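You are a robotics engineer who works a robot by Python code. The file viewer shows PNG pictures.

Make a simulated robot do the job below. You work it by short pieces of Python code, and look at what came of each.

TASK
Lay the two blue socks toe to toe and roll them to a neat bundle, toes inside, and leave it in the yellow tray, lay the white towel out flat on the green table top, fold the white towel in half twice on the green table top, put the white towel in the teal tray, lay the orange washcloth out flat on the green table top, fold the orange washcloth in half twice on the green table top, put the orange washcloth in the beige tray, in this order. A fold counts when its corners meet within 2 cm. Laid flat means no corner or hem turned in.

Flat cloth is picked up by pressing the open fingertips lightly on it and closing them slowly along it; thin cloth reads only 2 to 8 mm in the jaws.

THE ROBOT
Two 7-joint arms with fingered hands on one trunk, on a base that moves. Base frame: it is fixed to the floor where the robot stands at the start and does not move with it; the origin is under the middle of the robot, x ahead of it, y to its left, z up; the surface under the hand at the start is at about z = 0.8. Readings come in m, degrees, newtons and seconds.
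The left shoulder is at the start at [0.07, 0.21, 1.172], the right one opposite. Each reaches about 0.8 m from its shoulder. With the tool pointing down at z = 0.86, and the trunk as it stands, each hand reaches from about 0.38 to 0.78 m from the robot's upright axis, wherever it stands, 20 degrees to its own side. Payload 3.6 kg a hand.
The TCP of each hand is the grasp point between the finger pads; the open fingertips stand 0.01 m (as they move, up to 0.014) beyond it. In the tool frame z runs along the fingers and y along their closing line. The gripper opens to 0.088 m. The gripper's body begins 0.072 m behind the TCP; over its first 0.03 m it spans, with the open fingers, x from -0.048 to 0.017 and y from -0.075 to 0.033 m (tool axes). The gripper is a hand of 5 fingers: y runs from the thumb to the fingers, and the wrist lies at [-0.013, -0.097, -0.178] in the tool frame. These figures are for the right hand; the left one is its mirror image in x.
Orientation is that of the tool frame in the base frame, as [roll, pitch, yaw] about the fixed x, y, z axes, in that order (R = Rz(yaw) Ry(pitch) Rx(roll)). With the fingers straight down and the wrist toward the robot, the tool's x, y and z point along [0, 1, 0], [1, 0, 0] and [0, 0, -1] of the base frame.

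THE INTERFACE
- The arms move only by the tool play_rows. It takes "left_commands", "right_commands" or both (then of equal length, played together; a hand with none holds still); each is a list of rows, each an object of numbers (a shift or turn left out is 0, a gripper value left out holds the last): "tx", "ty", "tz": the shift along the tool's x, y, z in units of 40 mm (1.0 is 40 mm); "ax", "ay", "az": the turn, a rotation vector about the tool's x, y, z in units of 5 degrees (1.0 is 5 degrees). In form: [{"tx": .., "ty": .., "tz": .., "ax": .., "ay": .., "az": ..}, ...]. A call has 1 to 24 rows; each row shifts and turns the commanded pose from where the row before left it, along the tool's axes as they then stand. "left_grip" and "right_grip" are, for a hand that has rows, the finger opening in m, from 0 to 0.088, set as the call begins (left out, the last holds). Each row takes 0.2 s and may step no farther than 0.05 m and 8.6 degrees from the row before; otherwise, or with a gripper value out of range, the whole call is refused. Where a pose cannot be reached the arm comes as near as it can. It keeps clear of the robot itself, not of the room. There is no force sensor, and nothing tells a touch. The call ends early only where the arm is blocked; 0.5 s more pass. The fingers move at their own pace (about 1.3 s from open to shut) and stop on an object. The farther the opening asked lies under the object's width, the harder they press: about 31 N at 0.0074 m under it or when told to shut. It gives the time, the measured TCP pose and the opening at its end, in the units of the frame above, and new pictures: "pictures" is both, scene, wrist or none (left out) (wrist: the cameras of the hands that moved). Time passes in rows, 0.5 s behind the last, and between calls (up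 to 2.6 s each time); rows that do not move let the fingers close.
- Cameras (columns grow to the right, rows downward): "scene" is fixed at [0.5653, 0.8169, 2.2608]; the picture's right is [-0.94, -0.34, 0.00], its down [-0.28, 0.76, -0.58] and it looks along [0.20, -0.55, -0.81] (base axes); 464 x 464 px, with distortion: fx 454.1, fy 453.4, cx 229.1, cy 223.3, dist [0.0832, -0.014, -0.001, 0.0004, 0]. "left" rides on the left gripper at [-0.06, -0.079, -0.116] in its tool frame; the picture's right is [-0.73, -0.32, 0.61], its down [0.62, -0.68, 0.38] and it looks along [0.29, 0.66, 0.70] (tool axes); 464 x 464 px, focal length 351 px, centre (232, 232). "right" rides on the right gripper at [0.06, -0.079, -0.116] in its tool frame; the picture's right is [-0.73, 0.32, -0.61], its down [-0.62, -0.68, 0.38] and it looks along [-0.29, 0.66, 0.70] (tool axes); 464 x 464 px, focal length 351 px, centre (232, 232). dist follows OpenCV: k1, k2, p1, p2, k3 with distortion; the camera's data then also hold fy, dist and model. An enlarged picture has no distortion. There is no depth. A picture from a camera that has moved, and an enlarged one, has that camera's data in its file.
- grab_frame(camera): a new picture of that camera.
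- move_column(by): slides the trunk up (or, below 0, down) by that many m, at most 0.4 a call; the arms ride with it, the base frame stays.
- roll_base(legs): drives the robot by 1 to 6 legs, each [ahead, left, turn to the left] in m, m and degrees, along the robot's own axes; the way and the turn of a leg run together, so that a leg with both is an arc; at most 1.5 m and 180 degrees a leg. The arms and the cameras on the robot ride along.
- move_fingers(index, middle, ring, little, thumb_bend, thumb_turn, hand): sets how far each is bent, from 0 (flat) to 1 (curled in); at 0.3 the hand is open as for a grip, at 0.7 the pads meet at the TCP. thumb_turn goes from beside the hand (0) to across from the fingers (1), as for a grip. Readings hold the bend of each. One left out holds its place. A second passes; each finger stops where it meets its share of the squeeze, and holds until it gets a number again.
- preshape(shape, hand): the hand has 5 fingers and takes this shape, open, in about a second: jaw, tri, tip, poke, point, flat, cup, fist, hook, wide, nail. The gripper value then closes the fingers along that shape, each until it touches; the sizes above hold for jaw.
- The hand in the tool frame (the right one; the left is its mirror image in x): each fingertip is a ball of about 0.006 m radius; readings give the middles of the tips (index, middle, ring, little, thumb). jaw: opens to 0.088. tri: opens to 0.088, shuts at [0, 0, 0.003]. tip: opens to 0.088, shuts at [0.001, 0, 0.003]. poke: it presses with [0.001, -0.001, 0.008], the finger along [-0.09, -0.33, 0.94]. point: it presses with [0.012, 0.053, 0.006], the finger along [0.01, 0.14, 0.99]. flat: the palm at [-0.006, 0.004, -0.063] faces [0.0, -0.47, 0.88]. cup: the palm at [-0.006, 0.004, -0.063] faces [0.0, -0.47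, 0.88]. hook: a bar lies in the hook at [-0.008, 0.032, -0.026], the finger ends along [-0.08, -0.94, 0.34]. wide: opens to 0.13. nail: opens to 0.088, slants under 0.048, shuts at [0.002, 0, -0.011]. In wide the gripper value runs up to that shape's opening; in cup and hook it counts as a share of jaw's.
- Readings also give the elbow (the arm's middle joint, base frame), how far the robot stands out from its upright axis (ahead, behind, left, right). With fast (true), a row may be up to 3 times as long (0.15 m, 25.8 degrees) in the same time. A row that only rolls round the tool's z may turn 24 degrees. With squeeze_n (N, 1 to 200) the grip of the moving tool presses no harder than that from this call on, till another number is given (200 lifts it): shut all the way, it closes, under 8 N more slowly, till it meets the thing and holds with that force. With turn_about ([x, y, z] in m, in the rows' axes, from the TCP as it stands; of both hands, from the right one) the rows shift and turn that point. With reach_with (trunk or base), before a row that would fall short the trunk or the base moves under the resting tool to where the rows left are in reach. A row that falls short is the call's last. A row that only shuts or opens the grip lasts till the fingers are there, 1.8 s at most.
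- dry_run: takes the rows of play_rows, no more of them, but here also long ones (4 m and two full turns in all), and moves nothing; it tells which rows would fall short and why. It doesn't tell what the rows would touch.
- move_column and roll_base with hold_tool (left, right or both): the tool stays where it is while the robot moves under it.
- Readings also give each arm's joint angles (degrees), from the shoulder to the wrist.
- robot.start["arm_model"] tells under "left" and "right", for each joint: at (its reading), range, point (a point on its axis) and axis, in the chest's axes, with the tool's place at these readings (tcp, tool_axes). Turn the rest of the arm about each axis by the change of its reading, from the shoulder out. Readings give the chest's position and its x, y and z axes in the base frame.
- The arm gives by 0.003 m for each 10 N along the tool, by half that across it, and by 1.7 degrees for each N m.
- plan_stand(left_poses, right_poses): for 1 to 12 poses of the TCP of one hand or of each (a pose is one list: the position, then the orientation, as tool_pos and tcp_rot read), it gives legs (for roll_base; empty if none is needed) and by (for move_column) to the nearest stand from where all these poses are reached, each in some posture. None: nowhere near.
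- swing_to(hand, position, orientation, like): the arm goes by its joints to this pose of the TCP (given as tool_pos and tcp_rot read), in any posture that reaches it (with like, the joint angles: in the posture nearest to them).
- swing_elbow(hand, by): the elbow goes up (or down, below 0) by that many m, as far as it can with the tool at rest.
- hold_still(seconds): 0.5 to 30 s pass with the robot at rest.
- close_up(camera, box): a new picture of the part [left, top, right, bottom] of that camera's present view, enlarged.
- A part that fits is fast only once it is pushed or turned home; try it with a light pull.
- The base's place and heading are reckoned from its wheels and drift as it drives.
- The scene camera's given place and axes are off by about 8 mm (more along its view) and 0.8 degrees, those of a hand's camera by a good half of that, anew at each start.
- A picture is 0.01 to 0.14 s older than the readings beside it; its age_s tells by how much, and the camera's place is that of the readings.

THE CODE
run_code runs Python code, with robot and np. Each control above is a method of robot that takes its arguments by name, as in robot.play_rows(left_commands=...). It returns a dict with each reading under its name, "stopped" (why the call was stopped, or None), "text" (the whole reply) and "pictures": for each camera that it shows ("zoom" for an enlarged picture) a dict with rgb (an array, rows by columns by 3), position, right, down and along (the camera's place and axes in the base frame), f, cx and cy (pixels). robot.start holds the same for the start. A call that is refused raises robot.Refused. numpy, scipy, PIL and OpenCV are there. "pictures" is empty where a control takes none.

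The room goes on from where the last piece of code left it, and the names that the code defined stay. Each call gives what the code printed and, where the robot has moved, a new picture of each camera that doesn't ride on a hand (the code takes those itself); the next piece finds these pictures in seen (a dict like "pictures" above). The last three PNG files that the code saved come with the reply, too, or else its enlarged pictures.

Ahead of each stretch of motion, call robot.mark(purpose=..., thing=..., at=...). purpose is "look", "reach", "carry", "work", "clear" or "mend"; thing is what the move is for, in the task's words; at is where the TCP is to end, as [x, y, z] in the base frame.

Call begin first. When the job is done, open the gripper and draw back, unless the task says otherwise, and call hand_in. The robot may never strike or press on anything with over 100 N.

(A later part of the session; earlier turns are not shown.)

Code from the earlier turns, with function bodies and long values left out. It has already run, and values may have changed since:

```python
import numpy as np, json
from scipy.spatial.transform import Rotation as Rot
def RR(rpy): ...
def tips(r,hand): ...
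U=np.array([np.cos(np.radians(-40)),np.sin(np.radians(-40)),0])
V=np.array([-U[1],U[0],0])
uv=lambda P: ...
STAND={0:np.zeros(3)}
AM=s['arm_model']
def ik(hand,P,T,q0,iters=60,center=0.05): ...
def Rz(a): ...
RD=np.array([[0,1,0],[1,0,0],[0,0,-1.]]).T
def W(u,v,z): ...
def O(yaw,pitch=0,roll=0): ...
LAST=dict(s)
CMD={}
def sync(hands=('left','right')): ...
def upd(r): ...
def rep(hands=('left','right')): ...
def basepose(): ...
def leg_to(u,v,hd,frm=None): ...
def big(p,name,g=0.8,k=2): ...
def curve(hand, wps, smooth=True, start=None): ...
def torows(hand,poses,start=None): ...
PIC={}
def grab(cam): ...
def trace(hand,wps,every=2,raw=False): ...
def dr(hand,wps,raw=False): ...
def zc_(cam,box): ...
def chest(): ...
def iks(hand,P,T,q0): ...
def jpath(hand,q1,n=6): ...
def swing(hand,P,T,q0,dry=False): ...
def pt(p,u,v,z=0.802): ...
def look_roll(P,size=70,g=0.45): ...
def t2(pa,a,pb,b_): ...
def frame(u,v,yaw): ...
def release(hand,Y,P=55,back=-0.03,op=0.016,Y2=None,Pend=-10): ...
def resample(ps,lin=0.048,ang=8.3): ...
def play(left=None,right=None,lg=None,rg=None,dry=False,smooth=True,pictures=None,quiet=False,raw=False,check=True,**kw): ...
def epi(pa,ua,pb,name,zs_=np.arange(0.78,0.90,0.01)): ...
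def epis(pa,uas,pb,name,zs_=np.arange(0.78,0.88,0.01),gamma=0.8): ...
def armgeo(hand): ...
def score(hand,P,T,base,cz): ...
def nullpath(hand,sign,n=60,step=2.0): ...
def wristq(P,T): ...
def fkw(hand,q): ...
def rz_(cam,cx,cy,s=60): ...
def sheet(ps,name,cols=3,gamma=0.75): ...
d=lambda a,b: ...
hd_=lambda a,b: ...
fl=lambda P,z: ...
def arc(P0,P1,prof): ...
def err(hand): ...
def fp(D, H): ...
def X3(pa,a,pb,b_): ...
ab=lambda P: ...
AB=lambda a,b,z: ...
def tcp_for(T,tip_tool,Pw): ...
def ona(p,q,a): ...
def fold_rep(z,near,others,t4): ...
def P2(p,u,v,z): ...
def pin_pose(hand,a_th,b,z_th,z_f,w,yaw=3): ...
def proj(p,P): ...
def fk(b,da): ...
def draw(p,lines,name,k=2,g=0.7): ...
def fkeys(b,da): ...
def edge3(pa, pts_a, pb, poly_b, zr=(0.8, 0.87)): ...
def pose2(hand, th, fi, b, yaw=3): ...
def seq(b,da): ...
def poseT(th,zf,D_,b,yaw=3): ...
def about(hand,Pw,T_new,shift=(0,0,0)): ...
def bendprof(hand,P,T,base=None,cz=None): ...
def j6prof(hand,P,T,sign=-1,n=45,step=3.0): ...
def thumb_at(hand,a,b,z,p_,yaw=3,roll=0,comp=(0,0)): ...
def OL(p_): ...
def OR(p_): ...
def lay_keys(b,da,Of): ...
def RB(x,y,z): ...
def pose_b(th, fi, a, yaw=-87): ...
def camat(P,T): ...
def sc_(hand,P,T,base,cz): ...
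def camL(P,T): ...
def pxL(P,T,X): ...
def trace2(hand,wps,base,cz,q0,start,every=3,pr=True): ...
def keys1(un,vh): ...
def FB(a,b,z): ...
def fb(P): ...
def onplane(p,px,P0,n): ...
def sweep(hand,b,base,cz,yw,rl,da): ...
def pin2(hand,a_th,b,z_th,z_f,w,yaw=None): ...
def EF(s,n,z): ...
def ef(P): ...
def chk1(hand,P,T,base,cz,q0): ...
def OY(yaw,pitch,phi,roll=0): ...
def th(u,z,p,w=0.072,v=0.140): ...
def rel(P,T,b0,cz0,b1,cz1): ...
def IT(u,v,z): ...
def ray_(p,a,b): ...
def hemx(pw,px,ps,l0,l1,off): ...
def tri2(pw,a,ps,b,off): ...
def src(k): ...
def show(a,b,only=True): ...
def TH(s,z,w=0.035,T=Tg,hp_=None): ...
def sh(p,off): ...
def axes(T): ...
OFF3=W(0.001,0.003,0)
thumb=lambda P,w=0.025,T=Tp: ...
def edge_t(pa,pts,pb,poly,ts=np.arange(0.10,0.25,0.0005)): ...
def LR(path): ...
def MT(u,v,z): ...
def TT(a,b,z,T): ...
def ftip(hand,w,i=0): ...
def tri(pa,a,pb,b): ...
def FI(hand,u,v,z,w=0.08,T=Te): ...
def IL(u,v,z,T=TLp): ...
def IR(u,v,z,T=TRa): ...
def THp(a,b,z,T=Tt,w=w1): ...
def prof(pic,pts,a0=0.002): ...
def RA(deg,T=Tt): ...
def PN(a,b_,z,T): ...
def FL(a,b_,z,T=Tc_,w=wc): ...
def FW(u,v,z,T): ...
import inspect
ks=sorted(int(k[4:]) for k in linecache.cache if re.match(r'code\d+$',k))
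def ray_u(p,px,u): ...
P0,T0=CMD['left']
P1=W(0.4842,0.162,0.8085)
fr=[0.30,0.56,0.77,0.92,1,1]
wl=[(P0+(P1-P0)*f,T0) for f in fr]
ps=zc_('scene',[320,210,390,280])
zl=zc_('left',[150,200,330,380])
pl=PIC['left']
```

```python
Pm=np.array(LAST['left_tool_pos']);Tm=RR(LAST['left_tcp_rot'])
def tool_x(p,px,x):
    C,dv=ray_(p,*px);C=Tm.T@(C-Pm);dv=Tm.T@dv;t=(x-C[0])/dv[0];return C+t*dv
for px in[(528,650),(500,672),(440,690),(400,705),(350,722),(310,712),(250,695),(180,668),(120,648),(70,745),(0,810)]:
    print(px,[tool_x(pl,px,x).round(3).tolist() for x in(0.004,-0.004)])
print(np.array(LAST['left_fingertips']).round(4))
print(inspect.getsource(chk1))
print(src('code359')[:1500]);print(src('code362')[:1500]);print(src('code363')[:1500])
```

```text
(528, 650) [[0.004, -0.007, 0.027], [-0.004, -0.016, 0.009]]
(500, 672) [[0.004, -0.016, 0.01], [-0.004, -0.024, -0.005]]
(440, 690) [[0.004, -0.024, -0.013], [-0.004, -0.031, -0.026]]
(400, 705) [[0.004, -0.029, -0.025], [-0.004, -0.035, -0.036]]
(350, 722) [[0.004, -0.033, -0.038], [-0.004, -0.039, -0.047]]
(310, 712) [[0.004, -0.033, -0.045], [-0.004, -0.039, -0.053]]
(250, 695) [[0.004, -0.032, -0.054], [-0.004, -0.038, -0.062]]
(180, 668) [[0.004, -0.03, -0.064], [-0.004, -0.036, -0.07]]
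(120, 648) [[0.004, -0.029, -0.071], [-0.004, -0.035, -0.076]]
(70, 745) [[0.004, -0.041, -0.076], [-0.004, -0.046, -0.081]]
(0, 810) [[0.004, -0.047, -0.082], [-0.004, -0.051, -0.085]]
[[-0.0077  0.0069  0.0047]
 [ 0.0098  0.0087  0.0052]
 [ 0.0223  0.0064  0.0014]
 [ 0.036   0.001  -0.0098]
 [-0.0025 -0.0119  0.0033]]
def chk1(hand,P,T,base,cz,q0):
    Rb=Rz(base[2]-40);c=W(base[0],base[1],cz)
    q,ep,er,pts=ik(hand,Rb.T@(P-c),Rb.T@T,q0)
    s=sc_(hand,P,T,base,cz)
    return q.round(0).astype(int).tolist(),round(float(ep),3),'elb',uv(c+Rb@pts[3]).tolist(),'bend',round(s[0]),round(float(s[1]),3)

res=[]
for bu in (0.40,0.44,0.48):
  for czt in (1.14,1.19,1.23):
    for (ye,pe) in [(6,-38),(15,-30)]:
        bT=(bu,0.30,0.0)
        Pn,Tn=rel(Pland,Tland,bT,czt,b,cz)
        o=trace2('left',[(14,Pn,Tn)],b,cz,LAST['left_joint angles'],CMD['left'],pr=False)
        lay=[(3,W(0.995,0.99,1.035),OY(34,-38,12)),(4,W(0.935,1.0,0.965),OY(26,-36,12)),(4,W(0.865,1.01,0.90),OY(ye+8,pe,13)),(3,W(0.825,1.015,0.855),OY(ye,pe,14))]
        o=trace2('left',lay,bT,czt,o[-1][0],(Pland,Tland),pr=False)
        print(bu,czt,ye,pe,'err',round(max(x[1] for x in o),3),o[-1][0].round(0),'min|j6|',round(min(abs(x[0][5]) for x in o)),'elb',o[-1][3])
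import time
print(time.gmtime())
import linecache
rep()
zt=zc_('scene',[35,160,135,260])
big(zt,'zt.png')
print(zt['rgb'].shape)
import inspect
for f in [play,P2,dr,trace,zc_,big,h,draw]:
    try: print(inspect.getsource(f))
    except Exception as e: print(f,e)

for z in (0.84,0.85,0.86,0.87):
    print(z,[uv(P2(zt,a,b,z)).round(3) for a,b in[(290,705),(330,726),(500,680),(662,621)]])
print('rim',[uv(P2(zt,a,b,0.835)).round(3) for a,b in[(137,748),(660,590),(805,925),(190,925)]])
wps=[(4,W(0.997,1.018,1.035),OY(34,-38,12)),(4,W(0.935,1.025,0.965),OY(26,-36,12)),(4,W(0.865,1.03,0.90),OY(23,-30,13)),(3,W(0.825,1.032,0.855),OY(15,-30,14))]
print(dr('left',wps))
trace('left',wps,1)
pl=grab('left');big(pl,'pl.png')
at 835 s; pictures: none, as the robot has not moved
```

```python
b=basepose();cz=LAST['chest position'][2];print(b,cz)
Rb=np.array(LAST['chest axes']).T;c=np.array(LAST['chest position'])
q,ep,er,pts=ik('left',Rb.T@(Pm-c),Rb.T@Tm,LAST['left_joint angles'])
print([uv(c+Rb@p).tolist() for p in pts])
lift=[(3,W(0.492,0.162,0.845),O(0,-64,0)),(3,W(0.525,0.162,0.895),O(-2,-52,0)),(3,W(0.56,0.175,0.96),O(-4,-44,0)),(5,W(0.60,0.27,1.04),O(0,-40,0))]
trace('left',lift,2)
ps_=curve('left',lift)
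print(robot.dry_run(left_commands=torows('left',ps_))['text'])
print({k:(v['range'] if isinstance(v,dict) else v) for k,v in enumerate(robot.start['arm_model']['left']['joints'])} if 'joints' in robot.start['arm_model']['left'] else robot.start['arm_model']['left'])
```

```text
[0.11747357 0.07951308 0.5       ] 1.2195
[[0.187, 0.223, 1.22], [0.187, 0.291, 1.22], [0.156, 0.314, 1.136], [0.102, 0.35, 0.929], [0.153, 0.299, 0.863], [0.284, 0.176, 0.779], [0.336, 0.176, 0.795]]
2 [-21.  19. -43.  99.  58.  55. -57.] 0.0 0.0 elb [0.102 0.369 0.934] wr [0.286 0.175 0.815]
4 [-24.  18. -38. 111.  68.  44. -70.] 0.0 0.0 elb [0.087 0.366 0.938] wr [0.298 0.177 0.865]
6 [ -25.   12.  -31.  122.   96.   31. -100.] 0.0 0.0 elb [0.079 0.339 0.935] wr [0.326 0.181 0.928]
8 [ -13.   21.  -37.  131.  127.   46. -122.] 0.0 0.0 elb [0.143 0.385 0.929] wr [0.354 0.193 0.991]
10 [   1.   30.  -41.  137.  143.   61. -125.] 0.0 0.0 elb [0.212 0.428 0.945] wr [0.378 0.208 1.042]
12 [   8.   37.  -38.  141.  155.   68. -125.] 0.0 0.0 elb [0.244 0.462 0.969] wr [0.396 0.237 1.08 ]
14 [  35.   62.  -60.  142.  164.   74. -100.] 0.002 1.4 elb [0.294 0.55  1.092] wr [0.409 0.281 1.107]
left hand would fall short: row 14 (row 14: joint 4, 5 at its end (1 is at the shoulder); short by 0.012 m and 1.0 degrees; another posture of the arm reaches the last pose; with reach_with the robot looks for a place from which the rows are in reach)
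left fingertips at the last pose, as now bent (base frame): [[0.634, -0.19, 1.042], [0.647, -0.178, 1.043], [0.652, -0.164, 1.043], [0.652, -0.147, 1.049], [0.626, -0.175, 1.031]]
{'at': [124.29, 14.78, -98.05, 74.76, 89.72, -80.83, 60.21], 'range': [[-66.0, 170.0], [-23.0, 147.0], [-147.0, 147.0], [2.0, 144.0], [-164.0, 164.0], [-81.0, 81.0], [-172.0, 172.0]], 'point': [[0.0677, 0.144, 0.0001], [0.0677, 0.212, 0.0], [0.1411, 0.2355, 0.0502], [0.3208, 0.2626, 0.1683], [0.3864, 0.1973, 0.1993], [0.4829, 0.0277, 0.2332], [0.5161, 0.0276, 0.1894]], 'axis': [[0.0, -1.0, 0.0014], [-0.5649, 0.0012, 0.8251], [-0.7978, -0.2559, -0.5459], [0.5299, 0.1342, -0.8374], [-0.4872, 0.8564, -0.171], [-0.6915, -0.4979, -0.5233], [-0.6041, 0.0015, 0.7969]], 'slides': [False, False, False, False, False, False, False], 'tcp': [0.5803, 0.0148, 0.0557], 'tool_axes': [[-0.0001, 1.0, -0.0019], [1.0, 0.0001, 0.0029], [0.0029, -0.0019, -1.0]]}
at 835 s; pictures: scene
```

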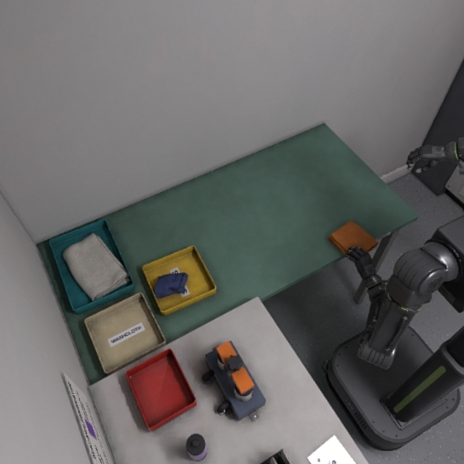

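```python
def postures(P,T,base,cz_,n=60,seed=0):
    Rb_=Rz(base[2]-40);c_=W(base[0],base[1],cz_);rng=np.random.default_rng(seed);lo,hi=np.array(AM['left']['range']).T;out=[]
    for k in range(n):
        q,ep,er,pts=ik('left',Rb_.T@(P-c_),Rb_.T@T,lo+(hi-lo)*rng.uniform(0.1,0.9,7),center=0.0)
        if ep<0.001 and er<0.5: out.append((uv(c_+Rb_@pts[3]),q))
    out.sort(key=lambda x:x[0][0]);return out
Pf=W(0.567,1.0,0.825);Tf=O(75,-38,0)
for bs,cz_ in[((0.45,0.22,0),1.19),((0.47,0.2,20),1.19)]:
    print(bs,cz_)
    for e,q in postures(Pf,Tf,bs,cz_,50): print('  ',e,q.round(0))
```

```text
(0.45, 0.22, 0) 1.19
   [0.334 0.629 1.04 ] [ 124.  144. -137.   84.  -39.  -32.  113.]
   [0.335 0.627 1.037] [-55.  36.  44.  84. 141.  31. -68.]
   [0.336 0.617 1.023] [ 128.  147. -133.   84.  142.   29.  -74.]
   [0.336 0.617 1.023] [ 128.  147. -133.   84.  -38.  -29.  106.]
   [0.336 0.617 1.023] [ 128.  147. -134.   84.  -38.  -29.  106.]
   [0.341 0.661 1.083] [ 114.  135. -144.   84.  -39.  -39.  129.]
   [0.342 0.602 1.002] [-47.  29.  50.  84. 145.  25. -84.]
   [0.346 0.596 0.994] [-45.  28.  52.  84. -33. -24.  91.]
   [0.351 0.677 1.105] [ 109.  130. -147.   84.  -38.  -43.  137.]
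   [0.353 0.587 0.981] [-42.  26.  55.  84. -29. -22.  83.]
   [0.357 0.581 0.973] [ -40.   25.   57.   84.  153.   21. -103.]
   [0.358 0.581 0.973] [-40.  24.  57.  84. -26. -21.  77.]
   [0.358 0.581 0.973] [-40.  25.  57.  84. -27. -21.  77.]
   [0.372 0.569 0.955] [-35.  22.  61.  84. -18. -19.  61.]
   [0.375 0.567 0.953] [ -34.   21.   62.   84.  164.   19. -121.]
   [0.42  0.545 0.92 ] [-22.  16.  73.  84.  11. -18.  15.]
   [0.427 0.543 0.917] [ -20.   16.   74.   84. -164.   18. -172.]
   [0.46  0.535 0.905] [ -13.   14.   81.   84. -154.   21.  168.]
   [0.48  0.532 0.901] [ -8.  14.  85.  84.  31. -23. -23.]
   [0.487 0.739 1.185] [  54.   98. -138.   84.  159.   63.   -2.]
   [0.497 0.739 1.186] [  42.   96. -129.   84.  161.   64.    1.]
   [0.504 0.531 0.899] [ -3.  13.  90.  84.  35. -26. -34.]
   [0.521 0.74  1.186] [170.  85.  97.  84. 164.  65.   6.]
   [0.522 0.74  1.185] [166.  85. 101.  84. 164.  65.   6.]
   [0.522 0.74  1.185] [-14.  95. -80.  84. 164.  65.   6.]
   [0.529 0.74  1.185] [ -29.   95.  -66.   84.  -15.  -66. -172.]
   [0.54  0.533 0.9  ] [  5.  14.  96.  84.  39. -31. -47.]
   [0.557 0.535 0.902] [   9.   14.  100.   84. -141.   33.  128.]
   [0.562 0.737 1.179] [ 109.   80.  147.   84.  -10.  -67. -164.]
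   [0.618 0.554 0.925] [ 23.  18. 113.  84.  38. -43. -71.]
   [0.64  0.566 0.941] [ 29.  21. 118.  84.  36. -47. -79.]
   [0.643 0.568 0.943] [ 30.  21. 119.  84.  36. -47. -80.]
   [0.656 0.577 0.956] [  34.   24.  122.   84. -146.   50.   95.]
   [0.659 0.58  0.96 ] [ 35.  24. 123.  84.  34. -51. -86.]
   [0.665 0.585 0.967] [ 37.  25. 125.  84.  33. -52. -88.]
   [0.683 0.668 1.08 ] [  63.   47.  145.   84. -164.   65.   58.]
   [0.683 0.668 1.08 ] [  63.   47.  145.   84. -164.   65.   58.]
   [0.683 0.668 1.08 ] [  63.   47.  145.   84. -164.   65.   58.]
   [0.686 0.617 1.01 ] [  48.   33.  134.   84.   27.  -58. -102.]
(0.47, 0.2, 20) 1.19
   [0.315 0.644 1.034] [-31.  56.  15.  80. -34. -36. 109.]
   [0.316 0.631 1.016] [-29.  52.  18.  80. 147.  34. -78.]
   [0.32  0.619 0.999] [-27.  47.  22.  80. 147.  31. -85.]
   [0.333 0.598 0.971] [-22.  40.  29.  80. -29. -27.  80.]
   [0.345 0.585 0.955] [ 161.  144. -147.   80.  -25.  -24.   69.]
   [0.345 0.585 0.955] [ 161.  144. -147.   81.  155.   24. -111.]
   [0.345 0.585 0.955] [ 161.  144. -147.   80.  -25.  -24.   69.]
   [0.345 0.585 0.955] [ 161.  144. -147.   80.  -25.  -24.   69.]
   [0.348 0.582 0.952] [-18.  35.  34.  80. -24. -24.  67.]
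   [0.353 0.578 0.947] [-17.  34.  35.  80. -22. -23.  63.]
   [0.355 0.577 0.945] [ 164.  147. -144.   80.  -22.  -23.   61.]
   [0.355 0.577 0.945] [ 164.  147. -144.   80.  -22.  -23.   61.]
   [0.358 0.574 0.943] [ -16.   32.   37.   80.  159.   23. -122.]
   [0.364 0.57  0.938] [ -14.   31.   38.   80.  162.   22. -126.]
   [0.367 0.711 1.137] [-13.  84. -39.  80. 154.  52. -33.]
   [0.368 0.711 1.137] [167.  96. 140.  80. 154.  52. -33.]
   [0.375 0.714 1.143] [  5.  86. -60.  80. -25. -53. 149.]
   [0.387 0.719 1.151] [  52.   86. -112.   81.  157.   54.  -26.]
   [0.387 0.719 1.151] [  52.   86. -111.   80.  -23.  -54.  153.]
   [0.387 0.719 1.151] [  51.   86. -111.   80.  -23.  -54.  153.]
   [0.402 0.723 1.16 ] [  83.   84. -147.   80.  -22.  -56.  158.]
   [0.402 0.723 1.16 ] [  83.   84. -147.   80.  -22.  -56.  158.]
   [0.402 0.723 1.159] [  83.   84. -147.   80.  -22.  -56.  158.]
   [0.414 0.546 0.912] [ -4.  21.  50.  80.   2. -20.  15.]
   [0.453 0.536 0.904] [   3.   16.   58.   80. -164.   21.  170.]
   [0.478 0.532 0.903] [  8.  14.  64.  80.  23. -23. -25.]
   [0.489 0.532 0.903] [ 10.  13.  66.  80.  25. -24. -30.]
   [0.498 0.531 0.904] [ 12.  12.  68.  80.  27. -25. -35.]
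   [0.532 0.532 0.911] [ 19.  10.  76.  80.  31. -29. -49.]
   [0.581 0.542 0.933] [  31.    8.   88.   80. -146.   35.  111.]
   [0.591 0.545 0.939] [  33.    8.   91.   80. -146.   37.  108.]
   [0.595 0.547 0.942] [  34.    8.   92.   80. -146.   38.  106.]
   [0.6   0.549 0.946] [ 36.   8.  94.  80.  34. -38. -76.]
   [0.609 0.554 0.954] [ 39.   8.  97.  80.  33. -40. -80.]
   [0.609 0.554 0.954] [ 39.   8.  97.  80.  33. -40. -80.]
   [0.616 0.683 1.138] [  83.   36.  147.   80.   10.  -62. -143.]
   [0.628 0.566 0.974] [ 45.  10. 104.  80.  32. -44. -88.]
   [0.649 0.645 1.089] [  72.   24.  134.   80. -161.   58.   55.]
   [0.652 0.601 1.028] [  59.   15.  119.   80.   27.  -51. -106.]
   [0.653 0.634 1.074] [  69.   22.  130.   80. -159.   56.   59.]
at 835 s; pictures: none, as the robot has not moved
```

```python
lift=[(3,W(0.488,0.162,0.84),O(0,-65,0)),(3,W(0.517,0.163,0.885),O(-2,-55,0)),(3,W(0.555,0.168,0.935),O(-3,-50,0)),(2,W(0.58,0.18,0.965),O(-2,-49,0))]
o=trace2('left',lift,b,cz,LAST['left_joint angles'],CMD['left'],every=2)
qa=o[-1][0]
Pc=W(0.57,0.53,1.0);Tc=O(28,-46,0)
for e,q in postures(Pc,Tc,b,cz,40):
    if q[5]<0 and abs(q[2])<100: print(e,q.round(0))
print(robot.dry_run(left_commands=torows('left',curve('left',lift)))['text'])
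zt=zc_('scene',[70,230,280,440]);big(zt,'t.png',0.8)
```

```text
2 [-20.  18. -43.  97.  56.  56. -55.] 0.0 0.0 elb [0.101 0.367 0.932]
4 [-23.  18. -39. 108.  64.  46. -65.] 0.0 0.0 elb [0.086 0.367 0.937]
6 [-25.  14. -33. 118.  84.  33. -87.] 0.0 0.0 elb [0.078 0.349 0.936]
8 [ -20.   14.  -32.  125.  110.   33. -111.] 0.0 0.0 elb [0.102 0.351 0.928]
10 [  -8.   22.  -38.  129.  126.   47. -119.] 0.0 0.0 elb [0.163 0.391 0.928]
[0.108 0.5   1.005] [-26.  41.  17. 129. -21. -47.  64.]
[0.144 0.585 1.131] [-40.  72.  12. 129. -29. -61. 100.]
[0.15  0.353 0.919] [-11.   9.  30. 129.   3. -41.  10.]
[0.175 0.598 1.183] [-56.  83.  22. 129. -29. -67. 113.]
[0.176 0.311 0.912] [ -6.   1.  34. 129.  11. -42.  -5.]
[0.194 0.287 0.912] [ -2.  -4.  38. 129.  15. -43. -14.]
[0.197 0.6   1.212] [ 28.  92. -67. 129. -28. -71. 120.]
[0.211 0.266 0.914] [  1.  -8.  41. 129.  18. -45. -22.]
[0.272 0.21  0.936] [ 14. -20.  53. 129.  25. -51. -44.]
[0.285 0.2   0.944] [ 17. -22.  56. 129.  26. -53. -48.]
[0.29  0.197 0.947] [ 18. -23.  57. 129.  27. -54. -50.]
every row is in reach
left fingertips at the last pose, as now bent (base frame): [[0.561, -0.246, 0.968], [0.573, -0.234, 0.969], [0.579, -0.221, 0.969], [0.579, -0.203, 0.973], [0.554, -0.232, 0.955]]
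at 835 s; pictures: scene, t.png
```

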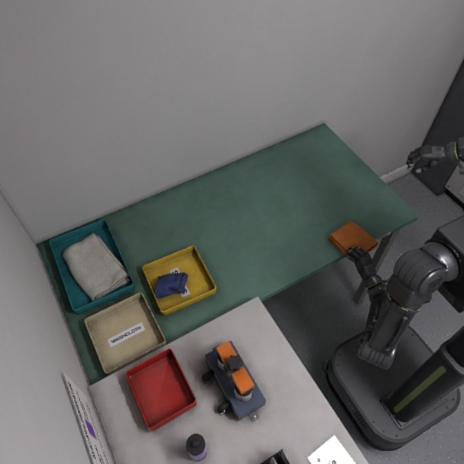

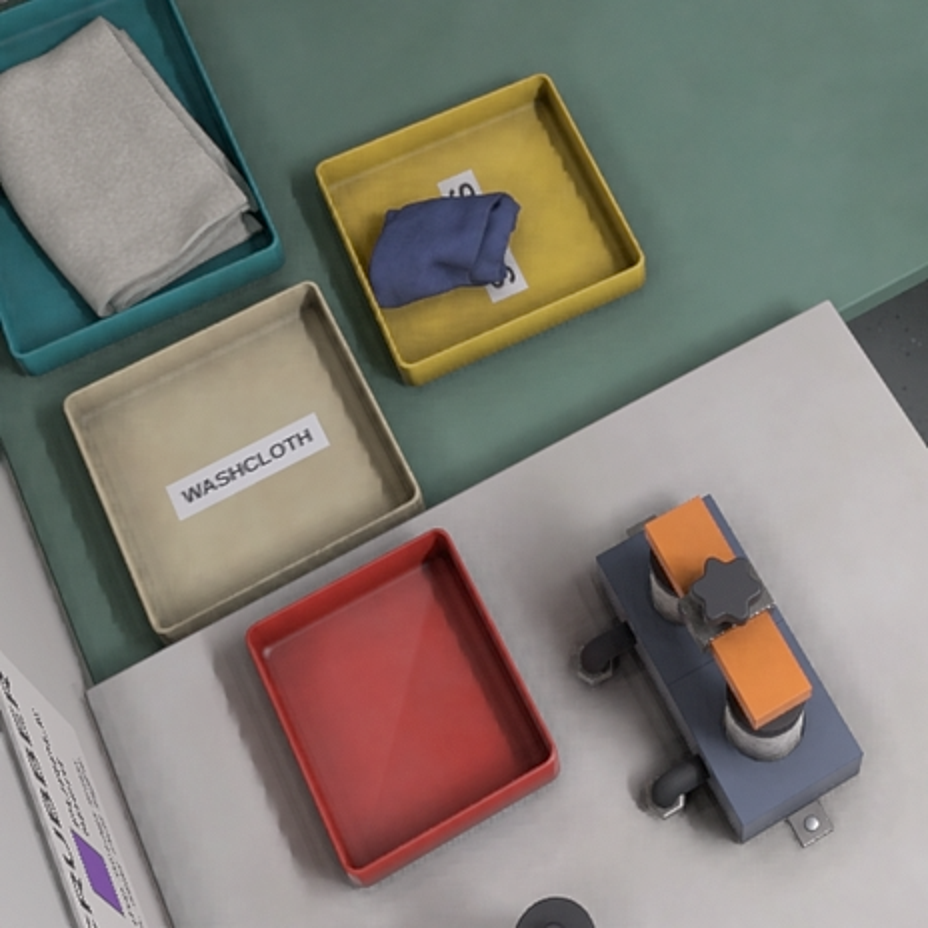

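```python
robot.mark(purpose='carry',thing='orange washcloth',at=list(map(float,W(0.567,1.0,0.825))))
r=play(left=lift,pictures='wrist')
print([uv(t).tolist() for t in tips(LAST,'left')])
big(PIC['left'],'l.png',0.6)
big(grab('right'),'r.png',0.7)
ps=zc_('scene',[315,190,395,270]);big(ps,'s.png',0.7)
```

```text
t 837.4 stopped None base [0.117 0.08  0.5  ] chest z 1.2186
  left [0.5774 0.1786 0.9649] [ -2.3 -49.4   0. ] err mm [-2.6 -1.4 -0.1] w 0.0 q [-9, 20, -34, 132, 131, 46, -125] elb [0.165 0.382 0.926] bend [0.67, 0.67, 0.7, 0.72, 0.67, 1.0] tipz [0.967  0.9674 0.9669 0.972  0.9537]
[[0.584, 0.17, 0.967], [0.586, 0.188, 0.967], [0.582, 0.201, 0.967], [0.572, 0.215, 0.972], [0.572, 0.176, 0.954]]
at 838 s; pictures: scene, l.png, r.png, s.png
```

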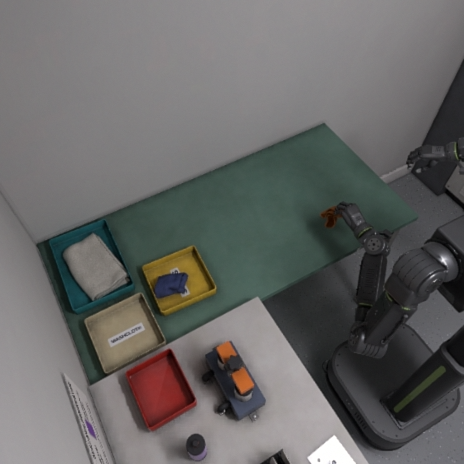

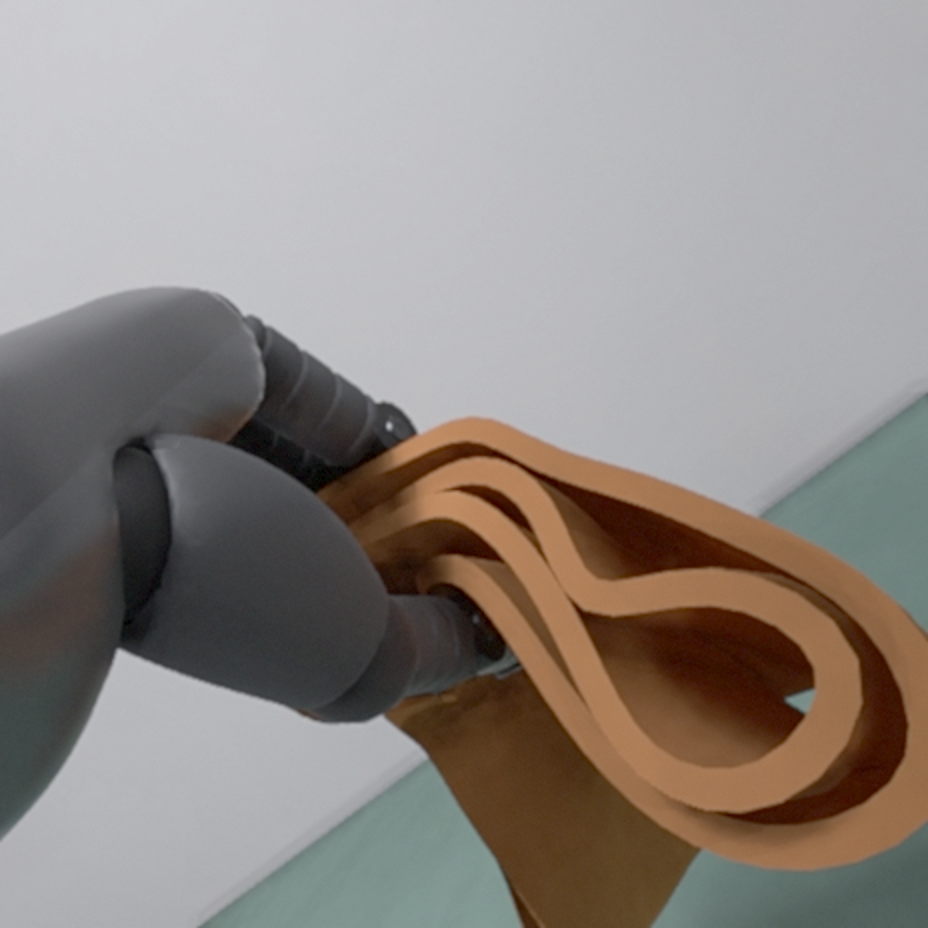

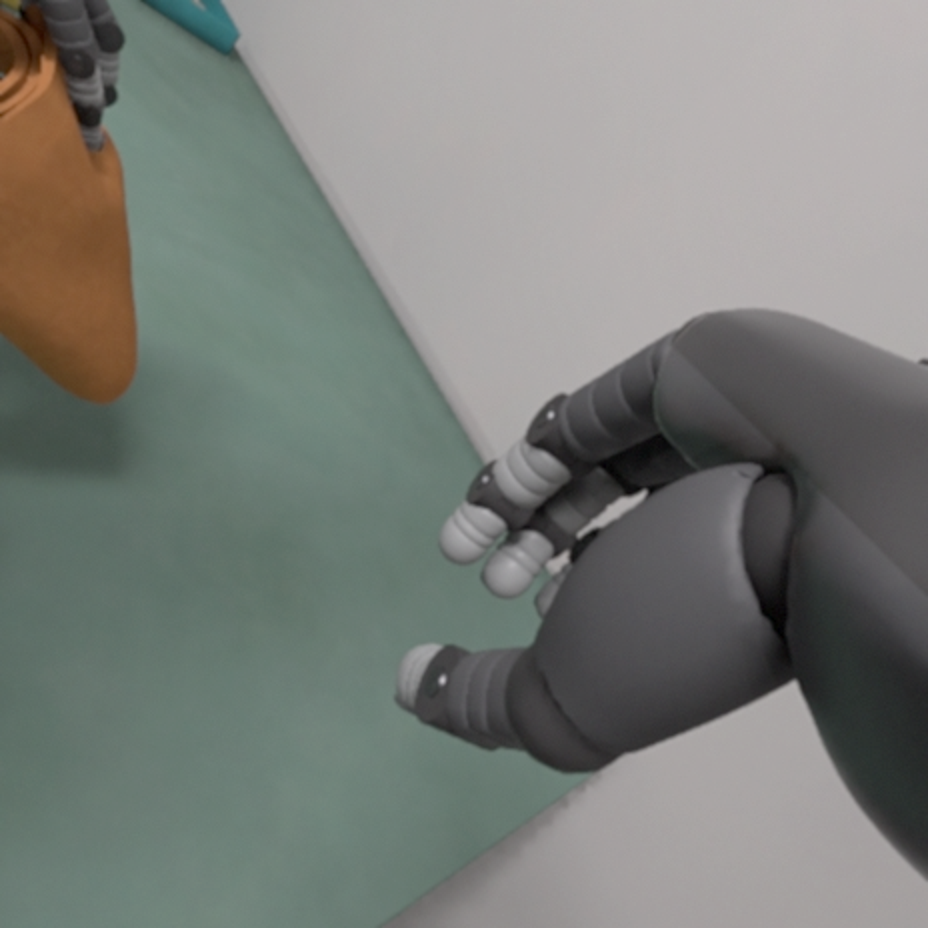

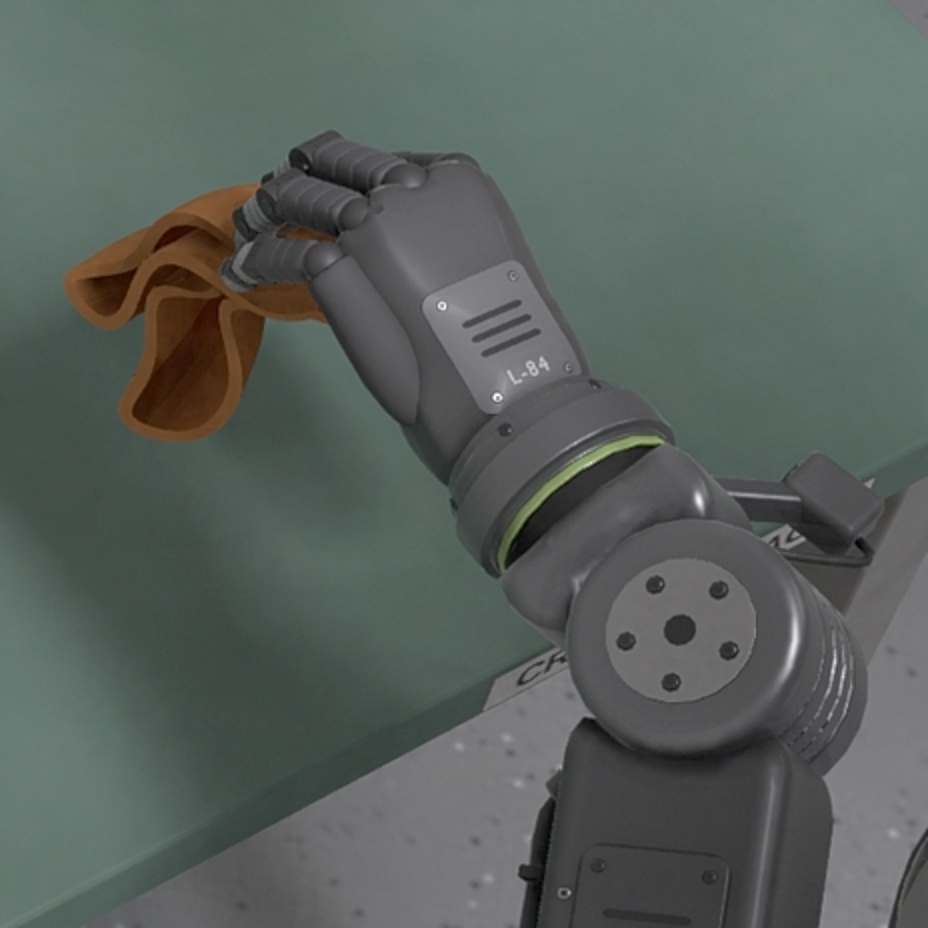

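```python
s0=sh(ps,OFF3);pl=PIC['left'];pr_=PIC['right']
def ray_v(p,px,v):
    C,dv=ray_(p,*px);t=(v-C@V)/(dv@V);return C+t*dv
for nm,px in[('bottom',(108,402)),('roll top',(5,110)),('side',(135,350))]:
    print(nm,[uv(ray_v(pr_,px,v)).tolist() for v in(0.10,0.13,0.16,0.19)])
for nm,px in[('top pair loop',(70,280)),('bottom pair loop',(165,440))]:
    print(nm,[uv(P2(s0,*px,z)).tolist() for z in(0.86,0.88,0.90,0.92)])
for nm,px in[('roll near',(925,720)),('roll bottom',(800,868)),('left hem low',(525,925)),('left hem',(420,745)),('r',(660,920))]:
    C,dv=ray_(pl,*px);print(nm,[uv(C+t*dv/np.linalg.norm(dv)).tolist() for t in(0.09,0.11,0.13,0.16,0.19)])
zr=zc_('right',[0,0,210,210]);big(zr,'r.png',0.7)
za=zc_('scene',[318,200,348,230]);big(za,'b.png',0.6)
```

```text
bottom [[0.617, 0.1, 0.882], [0.639, 0.13, 0.851], [0.661, 0.16, 0.821], [0.683, 0.19, 0.79]]
roll top [[0.531, 0.1, 1.0], [0.541, 0.13, 0.985], [0.552, 0.16, 0.969], [0.563, 0.19, 0.954]]
side [[0.613, 0.1, 0.917], [0.634, 0.13, 0.891], [0.655, 0.16, 0.865], [0.676, 0.19, 0.839]]
top pair loop [[0.658, 0.2, 0.86], [0.648, 0.211, 0.88], [0.637, 0.223, 0.9], [0.626, 0.234, 0.92]]
bottom pair loop [[0.591, 0.211, 0.86], [0.581, 0.222, 0.88], [0.572, 0.234, 0.9], [0.562, 0.245, 0.92]]
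roll near [[0.517, 0.126, 0.931], [0.534, 0.126, 0.921], [0.551, 0.126, 0.91], [0.576, 0.126, 0.895], [0.602, 0.125, 0.879]]
roll bottom [[0.512, 0.145, 0.928], [0.528, 0.149, 0.917], [0.544, 0.153, 0.905], [0.568, 0.159, 0.888], [0.592, 0.166, 0.871]]
left hem low [[0.508, 0.171, 0.94], [0.523, 0.181, 0.931], [0.538, 0.191, 0.923], [0.56, 0.206, 0.91], [0.583, 0.221, 0.897]]
left hem [[0.515, 0.172, 0.96], [0.532, 0.182, 0.956], [0.549, 0.192, 0.952], [0.574, 0.207, 0.946], [0.599, 0.223, 0.939]]
r [[0.51, 0.159, 0.932], [0.525, 0.167, 0.922], [0.54, 0.174, 0.911], [0.563, 0.185, 0.896], [0.587, 0.196, 0.88]]
at 838 s; pictures: r.png, b.png
```

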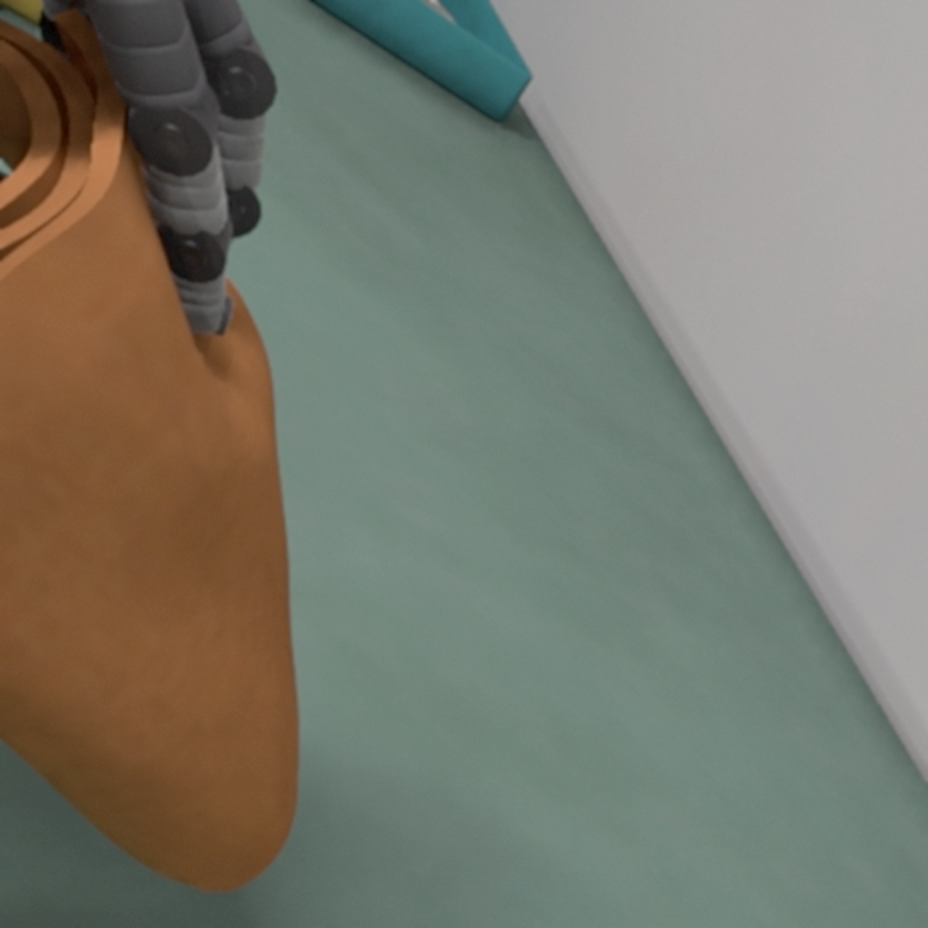

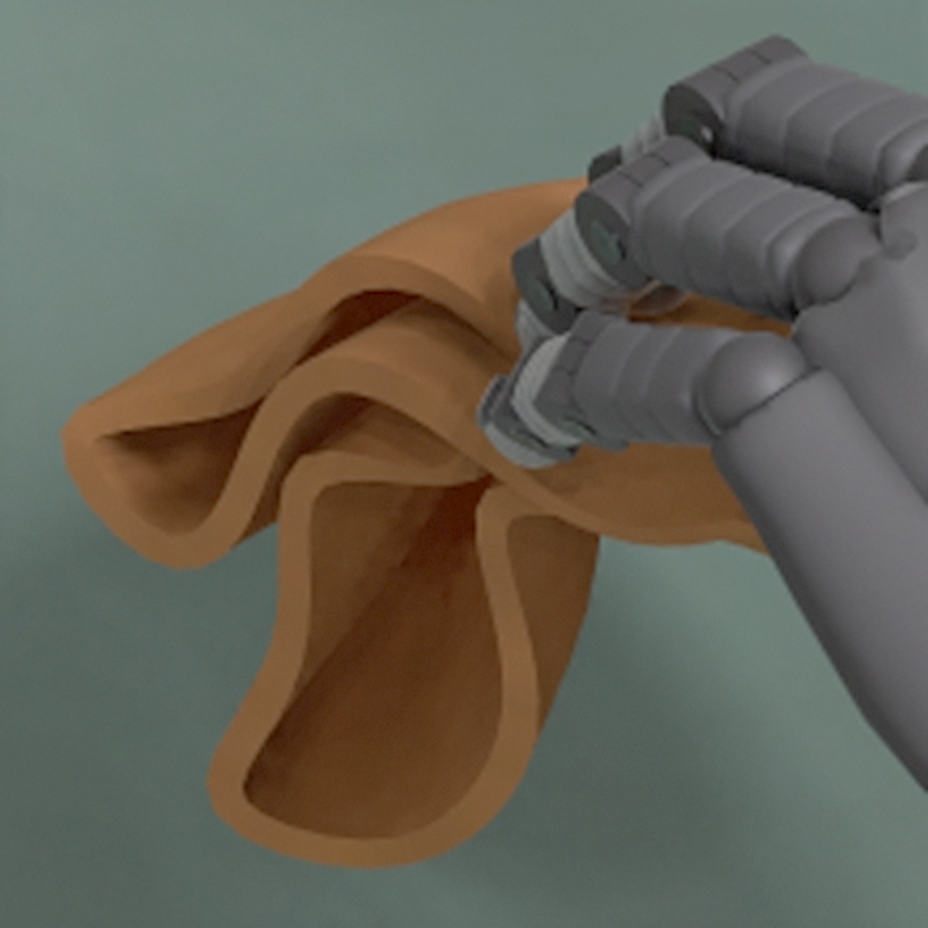

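```python
b=basepose();cz=LAST['chest position'][2];Rb=np.array(LAST['chest axes']).T;c=np.array(LAST['chest position'])
qa=np.array(LAST['left_joint angles'])
def ypr(T):
    M=Rz(40)@T@RD.T if False else None
    y=T[:,1];z=T[:,2];x=T[:,0]
    return round(float(np.degrees(np.arctan2(-(x@U),x@V)))),round(float(np.degrees(np.arcsin(y[2])))),round(float(np.degrees(np.arcsin(x[2]))))
bT=(0.46,0.22,0.0)
for Pc,Tc,ql in[(W(0.58,0.55,1.0),O(30,-46,0),[-11,9,30,125,3,-41,10]),(W(0.58,0.55,1.0),O(30,-46,0),[-20,30,20,125,-12,-43,45])]:
    qb,ep,er,pts=ik('left',Rb.T@(Pc-c),Rb.T@Tc,ql);print(qb.round(0),ep,'elb',uv(c+Rb@pts[3]))
    for s in np.linspace(0,1,7):
        p,t,pts,_=fk('left',qa+(qb-qa)*s,True);print('  ',uv(c+Rb@p),ypr(Rb@t),'elb',uv(c+Rb@pts[3]))
    Pn,Tn=rel(Pc,Tc,b,cz,bT,cz);print('at tray stand',uv(Pn))
    lay=[(8,W(0.73,0.96,1.0),O(48,-44,0)),(5,W(0.585,1.07,0.965),O(56,-40,0)),(3,W(0.575,1.08,0.905),O(57,-40,0)),(4,W(0.569,1.03,0.85),O(70,-40,0)),(3,W(0.567,1.0,0.826),O(76,-38,0))]
    o=trace2('left',lay,bT,cz,qb,(Pn,Tn),every=3)
```

```text
[-10.  12.  30. 126.   2. -41.  14.] 3.152427400121712e-16 elb [0.162 0.368 0.921]
   [0.575 0.181 0.966] (-2, 49, 0) elb [0.163 0.383 0.926]
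   [0.604 0.227 1.049] (0, 70, -4) elb [0.166 0.38  0.924]
   [0.611 0.255 1.099] (-4, 83, -1) elb [0.167 0.377 0.924]
   [0.619 0.283 1.105] (-7, 81, 5) elb [0.167 0.375 0.923]
   [0.631 0.337 1.076] (-5, 70, 8) elb [0.166 0.373 0.922]
   [0.626 0.431 1.035] (7, 58, 5) elb [0.165 0.37  0.922]
   [0.58 0.55 1.  ] (30, 46, 0) elb [0.162 0.368 0.921]
at tray stand [0.927 0.686 1.   ]
3 [-19.  21.  45. 119.  15. -36.  14.] 0.0 0.0 elb [0.459 0.561 0.947]
6 [-26.  26.  58. 109.  29. -30.   9.] 0.0 0.0 elb [0.426 0.591 0.975]
9 [-32.  31.  69.  95.  48. -26.  -5.] 0.0 0.0 elb [0.404 0.612 1.002]
12 [-31.  35.  81.  74.  75. -30. -39.] 0.0 0.0 elb [0.41  0.63  1.014]
15 [-22.  36.  86.  60.  81. -32. -59.] 0.0 0.0 elb [0.445 0.636 1.003]
18 [-17.  29.  84.  63.  76. -25. -59.] 0.0 0.0 elb [0.459 0.606 0.974]
21 [-10.  18.  85.  74.  53. -20. -43.] 0.0 0.0 elb [0.48  0.554 0.94 ]
[-19.  29.  23. 126. -12. -42.  43.] 5.389157964038493e-16 elb [0.128 0.447 0.96 ]
   [0.575 0.181 0.966] (-2, 49, 0) elb [0.163 0.383 0.926]
   [0.596 0.221 1.038] (-3, 69, -5) elb [0.158 0.394 0.93 ]
   [0.596 0.236 1.072] (-11, 80, -1) elb [0.153 0.404 0.934]
   [0.601 0.256 1.058] (-17, 74, 4) elb [0.147 0.415 0.94 ]
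   [0.612 0.313 1.019] (-14, 60, 5) elb [0.141 0.426 0.946]
   [0.612 0.418 0.99 ] (2, 48, 3) elb [0.135 0.437 0.952]
   [0.58 0.55 1.  ] (30, 46, 0) elb [0.128 0.447 0.96 ]
at tray stand [0.927 0.686 1.   ]
3 [-29.  31.  41. 119.   2. -33.  40.] 0.0 0.0 elb [0.424 0.607 0.988]
6 [-36.  32.  55. 109.  18. -26.  29.] 0.0 0.0 elb [0.397 0.614 1.007]
9 [-41.  34.  66.  95.  41. -20.  11.] 0.0 0.0 elb [0.379 0.625 1.03 ]
12 [-38.  36.  77.  74.  81. -24. -36.] 0.0 0.0 elb [0.39  0.634 1.031]
15 [-24.  36.  84.  60.  84. -31. -59.] 0.0 0.0 elb [0.439 0.636 1.006]
18 [-18.  29.  83.  63.  77. -24. -59.] 0.0 0.0 elb [0.454 0.607 0.976]
21 [-11.  18.  85.  74.  52. -19. -41.] 0.0 0.0 elb [0.477 0.554 0.94 ]
at 838 s; pictures: none, as the robot has not moved
```

```python
RbT=Rz(bT[2]-40);cT=W(bT[0],bT[1],cz)
for Pc,Tc,ql in[(W(0.68,0.99,1.0),O(52,-42,0),[-10,25,75,90,50,-30,-30]),(W(0.68,0.99,1.0),O(52,-42,0),[-35,35,65,90,50,-26,0]),(W(0.68,0.99,0.99),O(45,-42,0),[-15,25,75,85,75,-30,-50]),(W(0.62,1.04,0.985),O(55,-42,0),[-15,30,85,70,75,-30,-55])]:
    qb,ep,er,pts=ik('left',RbT.T@(Pc-cT),RbT.T@Tc,ql);print(qb.round(0),round(ep,4),'elb',uv(cT+RbT@pts[3]))
    for s in np.linspace(0,1,7):
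        p,t,pts,_=fk('left',qa+(qb-qa)*s,True);print('  ',uv(cT+RbT@p),ypr(RbT@t),'elb',uv(cT+RbT@pts[3]))
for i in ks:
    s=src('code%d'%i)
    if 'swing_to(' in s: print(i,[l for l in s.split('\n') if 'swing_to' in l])
```

```text
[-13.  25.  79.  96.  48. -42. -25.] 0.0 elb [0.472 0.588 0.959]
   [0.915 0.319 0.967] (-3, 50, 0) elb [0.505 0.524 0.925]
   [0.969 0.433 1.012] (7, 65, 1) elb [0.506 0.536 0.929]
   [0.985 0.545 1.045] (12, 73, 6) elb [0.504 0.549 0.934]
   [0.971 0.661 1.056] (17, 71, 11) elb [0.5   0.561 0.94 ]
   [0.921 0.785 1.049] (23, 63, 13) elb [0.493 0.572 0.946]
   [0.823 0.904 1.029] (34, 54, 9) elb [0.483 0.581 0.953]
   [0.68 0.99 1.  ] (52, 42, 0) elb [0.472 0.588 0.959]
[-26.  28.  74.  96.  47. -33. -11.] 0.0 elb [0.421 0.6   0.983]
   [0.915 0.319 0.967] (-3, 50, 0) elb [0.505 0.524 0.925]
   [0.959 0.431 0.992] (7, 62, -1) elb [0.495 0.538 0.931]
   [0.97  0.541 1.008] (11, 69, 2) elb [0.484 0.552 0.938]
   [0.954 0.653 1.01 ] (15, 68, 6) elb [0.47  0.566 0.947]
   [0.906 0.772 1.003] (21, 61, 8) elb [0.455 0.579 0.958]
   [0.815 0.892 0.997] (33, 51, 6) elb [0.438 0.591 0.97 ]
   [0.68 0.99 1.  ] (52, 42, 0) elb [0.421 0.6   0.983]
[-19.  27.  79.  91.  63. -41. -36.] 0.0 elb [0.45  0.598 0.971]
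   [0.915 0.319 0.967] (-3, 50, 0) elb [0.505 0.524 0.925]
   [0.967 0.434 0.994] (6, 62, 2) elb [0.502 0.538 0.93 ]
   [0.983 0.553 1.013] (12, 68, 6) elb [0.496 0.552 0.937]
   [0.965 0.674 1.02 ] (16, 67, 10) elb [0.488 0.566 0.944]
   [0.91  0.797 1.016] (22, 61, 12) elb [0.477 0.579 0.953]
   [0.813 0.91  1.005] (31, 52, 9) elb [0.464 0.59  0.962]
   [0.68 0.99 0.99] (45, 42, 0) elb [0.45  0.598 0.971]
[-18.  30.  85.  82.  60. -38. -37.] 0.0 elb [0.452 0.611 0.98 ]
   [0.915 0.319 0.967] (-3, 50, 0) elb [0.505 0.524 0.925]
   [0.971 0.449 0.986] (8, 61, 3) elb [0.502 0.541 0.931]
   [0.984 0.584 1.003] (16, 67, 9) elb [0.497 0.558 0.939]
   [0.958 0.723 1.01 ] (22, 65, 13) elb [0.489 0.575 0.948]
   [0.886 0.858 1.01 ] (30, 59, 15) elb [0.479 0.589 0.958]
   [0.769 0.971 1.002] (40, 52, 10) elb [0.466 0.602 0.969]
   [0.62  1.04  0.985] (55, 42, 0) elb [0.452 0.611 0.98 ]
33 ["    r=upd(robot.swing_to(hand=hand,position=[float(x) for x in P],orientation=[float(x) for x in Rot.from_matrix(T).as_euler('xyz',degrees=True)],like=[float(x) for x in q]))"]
at 838 s; pictures: none, as the robot has not moved
```

```python
mid=(0.21,0.20,0.0)
legs=[leg_to(*mid),leg_to(0.45,0.225,0,frm=mid)];print(legs)
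robot.mark(purpose='carry',thing='orange washcloth',at=list(map(float,W(0.567,1.0,0.825))))
r=upd(robot.roll_base(legs=legs));sync();STAND[10]=STAND[8].copy();cur_stand=10
rep()
big(grab('left'),'l.png',0.6)
print(STAND[8],STAND[9])
```

```text
[[0.09305156613529063, 0.12008242979613196, -0.5], [0.24000000000000002, 0.024999999999999994, 0.0]]
t 841.1 stopped None base [0.46  0.227 0.1  ] chest z 1.2188
  left [0.916  0.3232 0.9666] (-3, 50, 0) err mm [0. 0. 0.] w 0.0 q [-9, 21, -34, 132, 131, 46, -125] elb [0.507 0.527 0.925] bend [0.67, 0.67, 0.7, 0.72, 0.67, 1.0] tipz [0.9687 0.9691 0.9686 0.9737 0.9554]
  right [0.9046 0.0444 1.04  ] (45, 20, 0) err mm [0. 0. 0.] w 0.0197 q [11, 41, 0, 133, -115, 74, 173] elb [ 0.601 -0.184  0.999] bend [0.61, 0.61, 0.61, 0.61, 0.61, 1.0] tipz [1.0426 1.043  1.0466 1.0553 1.0309]
[-0.01110428  0.00207554 -0.00696229] [-0.01110428  0.00207554 -0.00696229]
at 841 s; pictures: scene, l.png
```

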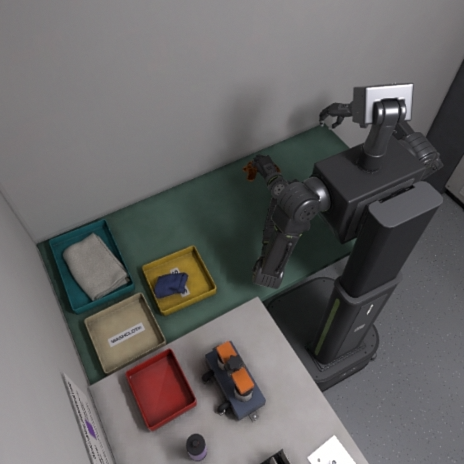

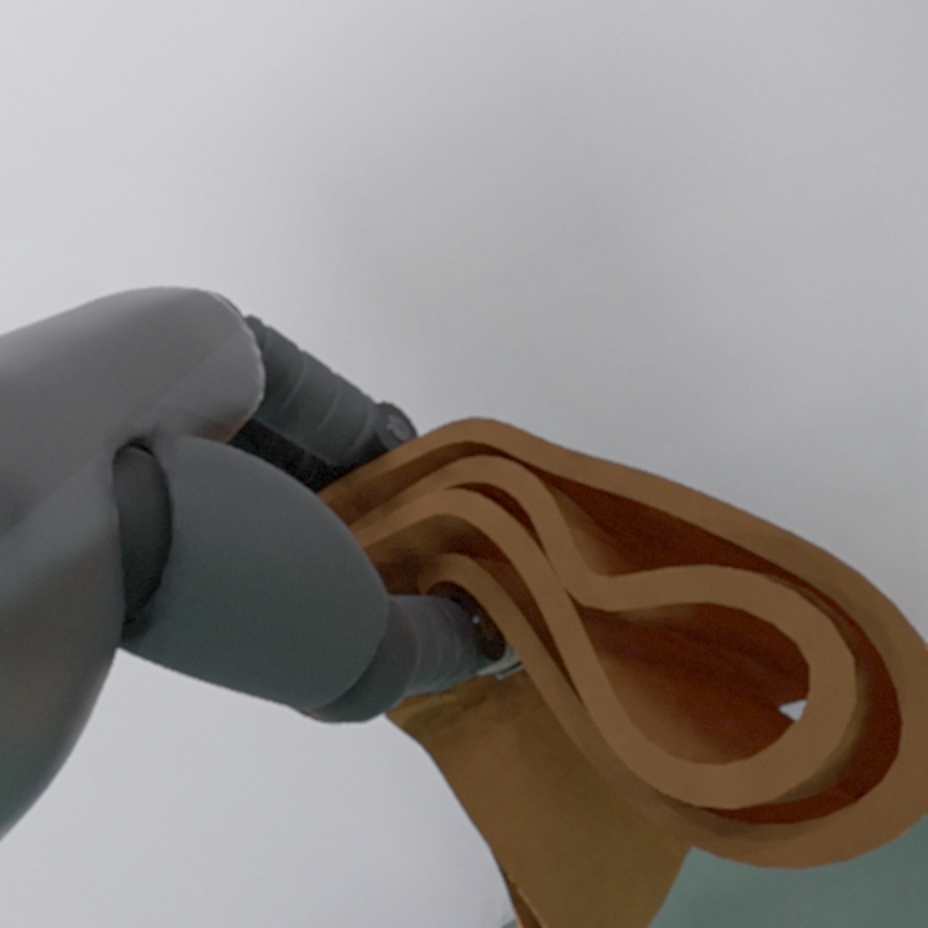

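```python
b=basepose();Rb=np.array(LAST['chest axes']).T;c=np.array(LAST['chest position'])
Pc,Tc=W(0.60,1.04,0.985),O(56,-42,0)
qb,ep,er,pts=ik('left',Rb.T@(Pc-c),Rb.T@Tc,[-15,30,85,70,70,-35,-48]);print(qb.round(0),ep,uv(c+Rb@pts[3]))
robot.mark(purpose='carry',thing='orange washcloth',at=list(map(float,W(0.567,1.0,0.825))))
r=upd(robot.swing_to(hand='left',position=[float(x) for x in Pc],orientation=[float(x) for x in Rot.from_matrix(Tc).as_euler('xyz',degrees=True)],like=[float(x) for x in qb]))
CMD['left']=(Pc,Tc);rep(('left',))
pl=grab('left');big(pl,'l.png',0.6)
ps=zc_('scene',[55,270,185,400]);big(ps,'s.png',0.7)
```

```text
[-19.  28.  88.  84.  61. -40. -37.] 7.216449660063518e-16 [0.446 0.609 0.976]
Traceback (most recent call last):
  File "code545", line 5, in <module>
    r=upd(robot.swing_to(hand='left',position=[float(x) for x in Pc],orientation=[float(x) for x in Rot.from_matrix(Tc).as_euler('xyz',degrees=True)],like=[float(x) for x in qb]))
          ~~~~~~~~~~~~~~^^^^^^^^^^^^^^^^^^^^^^^^^^^^^^^^^^^^^^^^^^^^^^^^^^^^^^^^^^^^^^^^^^^^^^^^^^^^^^^^^^^^^^^^^^^^^^^^^^^^^^^^^^^^^^^^^^^^^^^^^^^^^^^^^^^^^^^^^^^^^^^^^^^^^^^^^^
Refused: it found no way there; nothing moved
at 841 s; pictures: scene
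```

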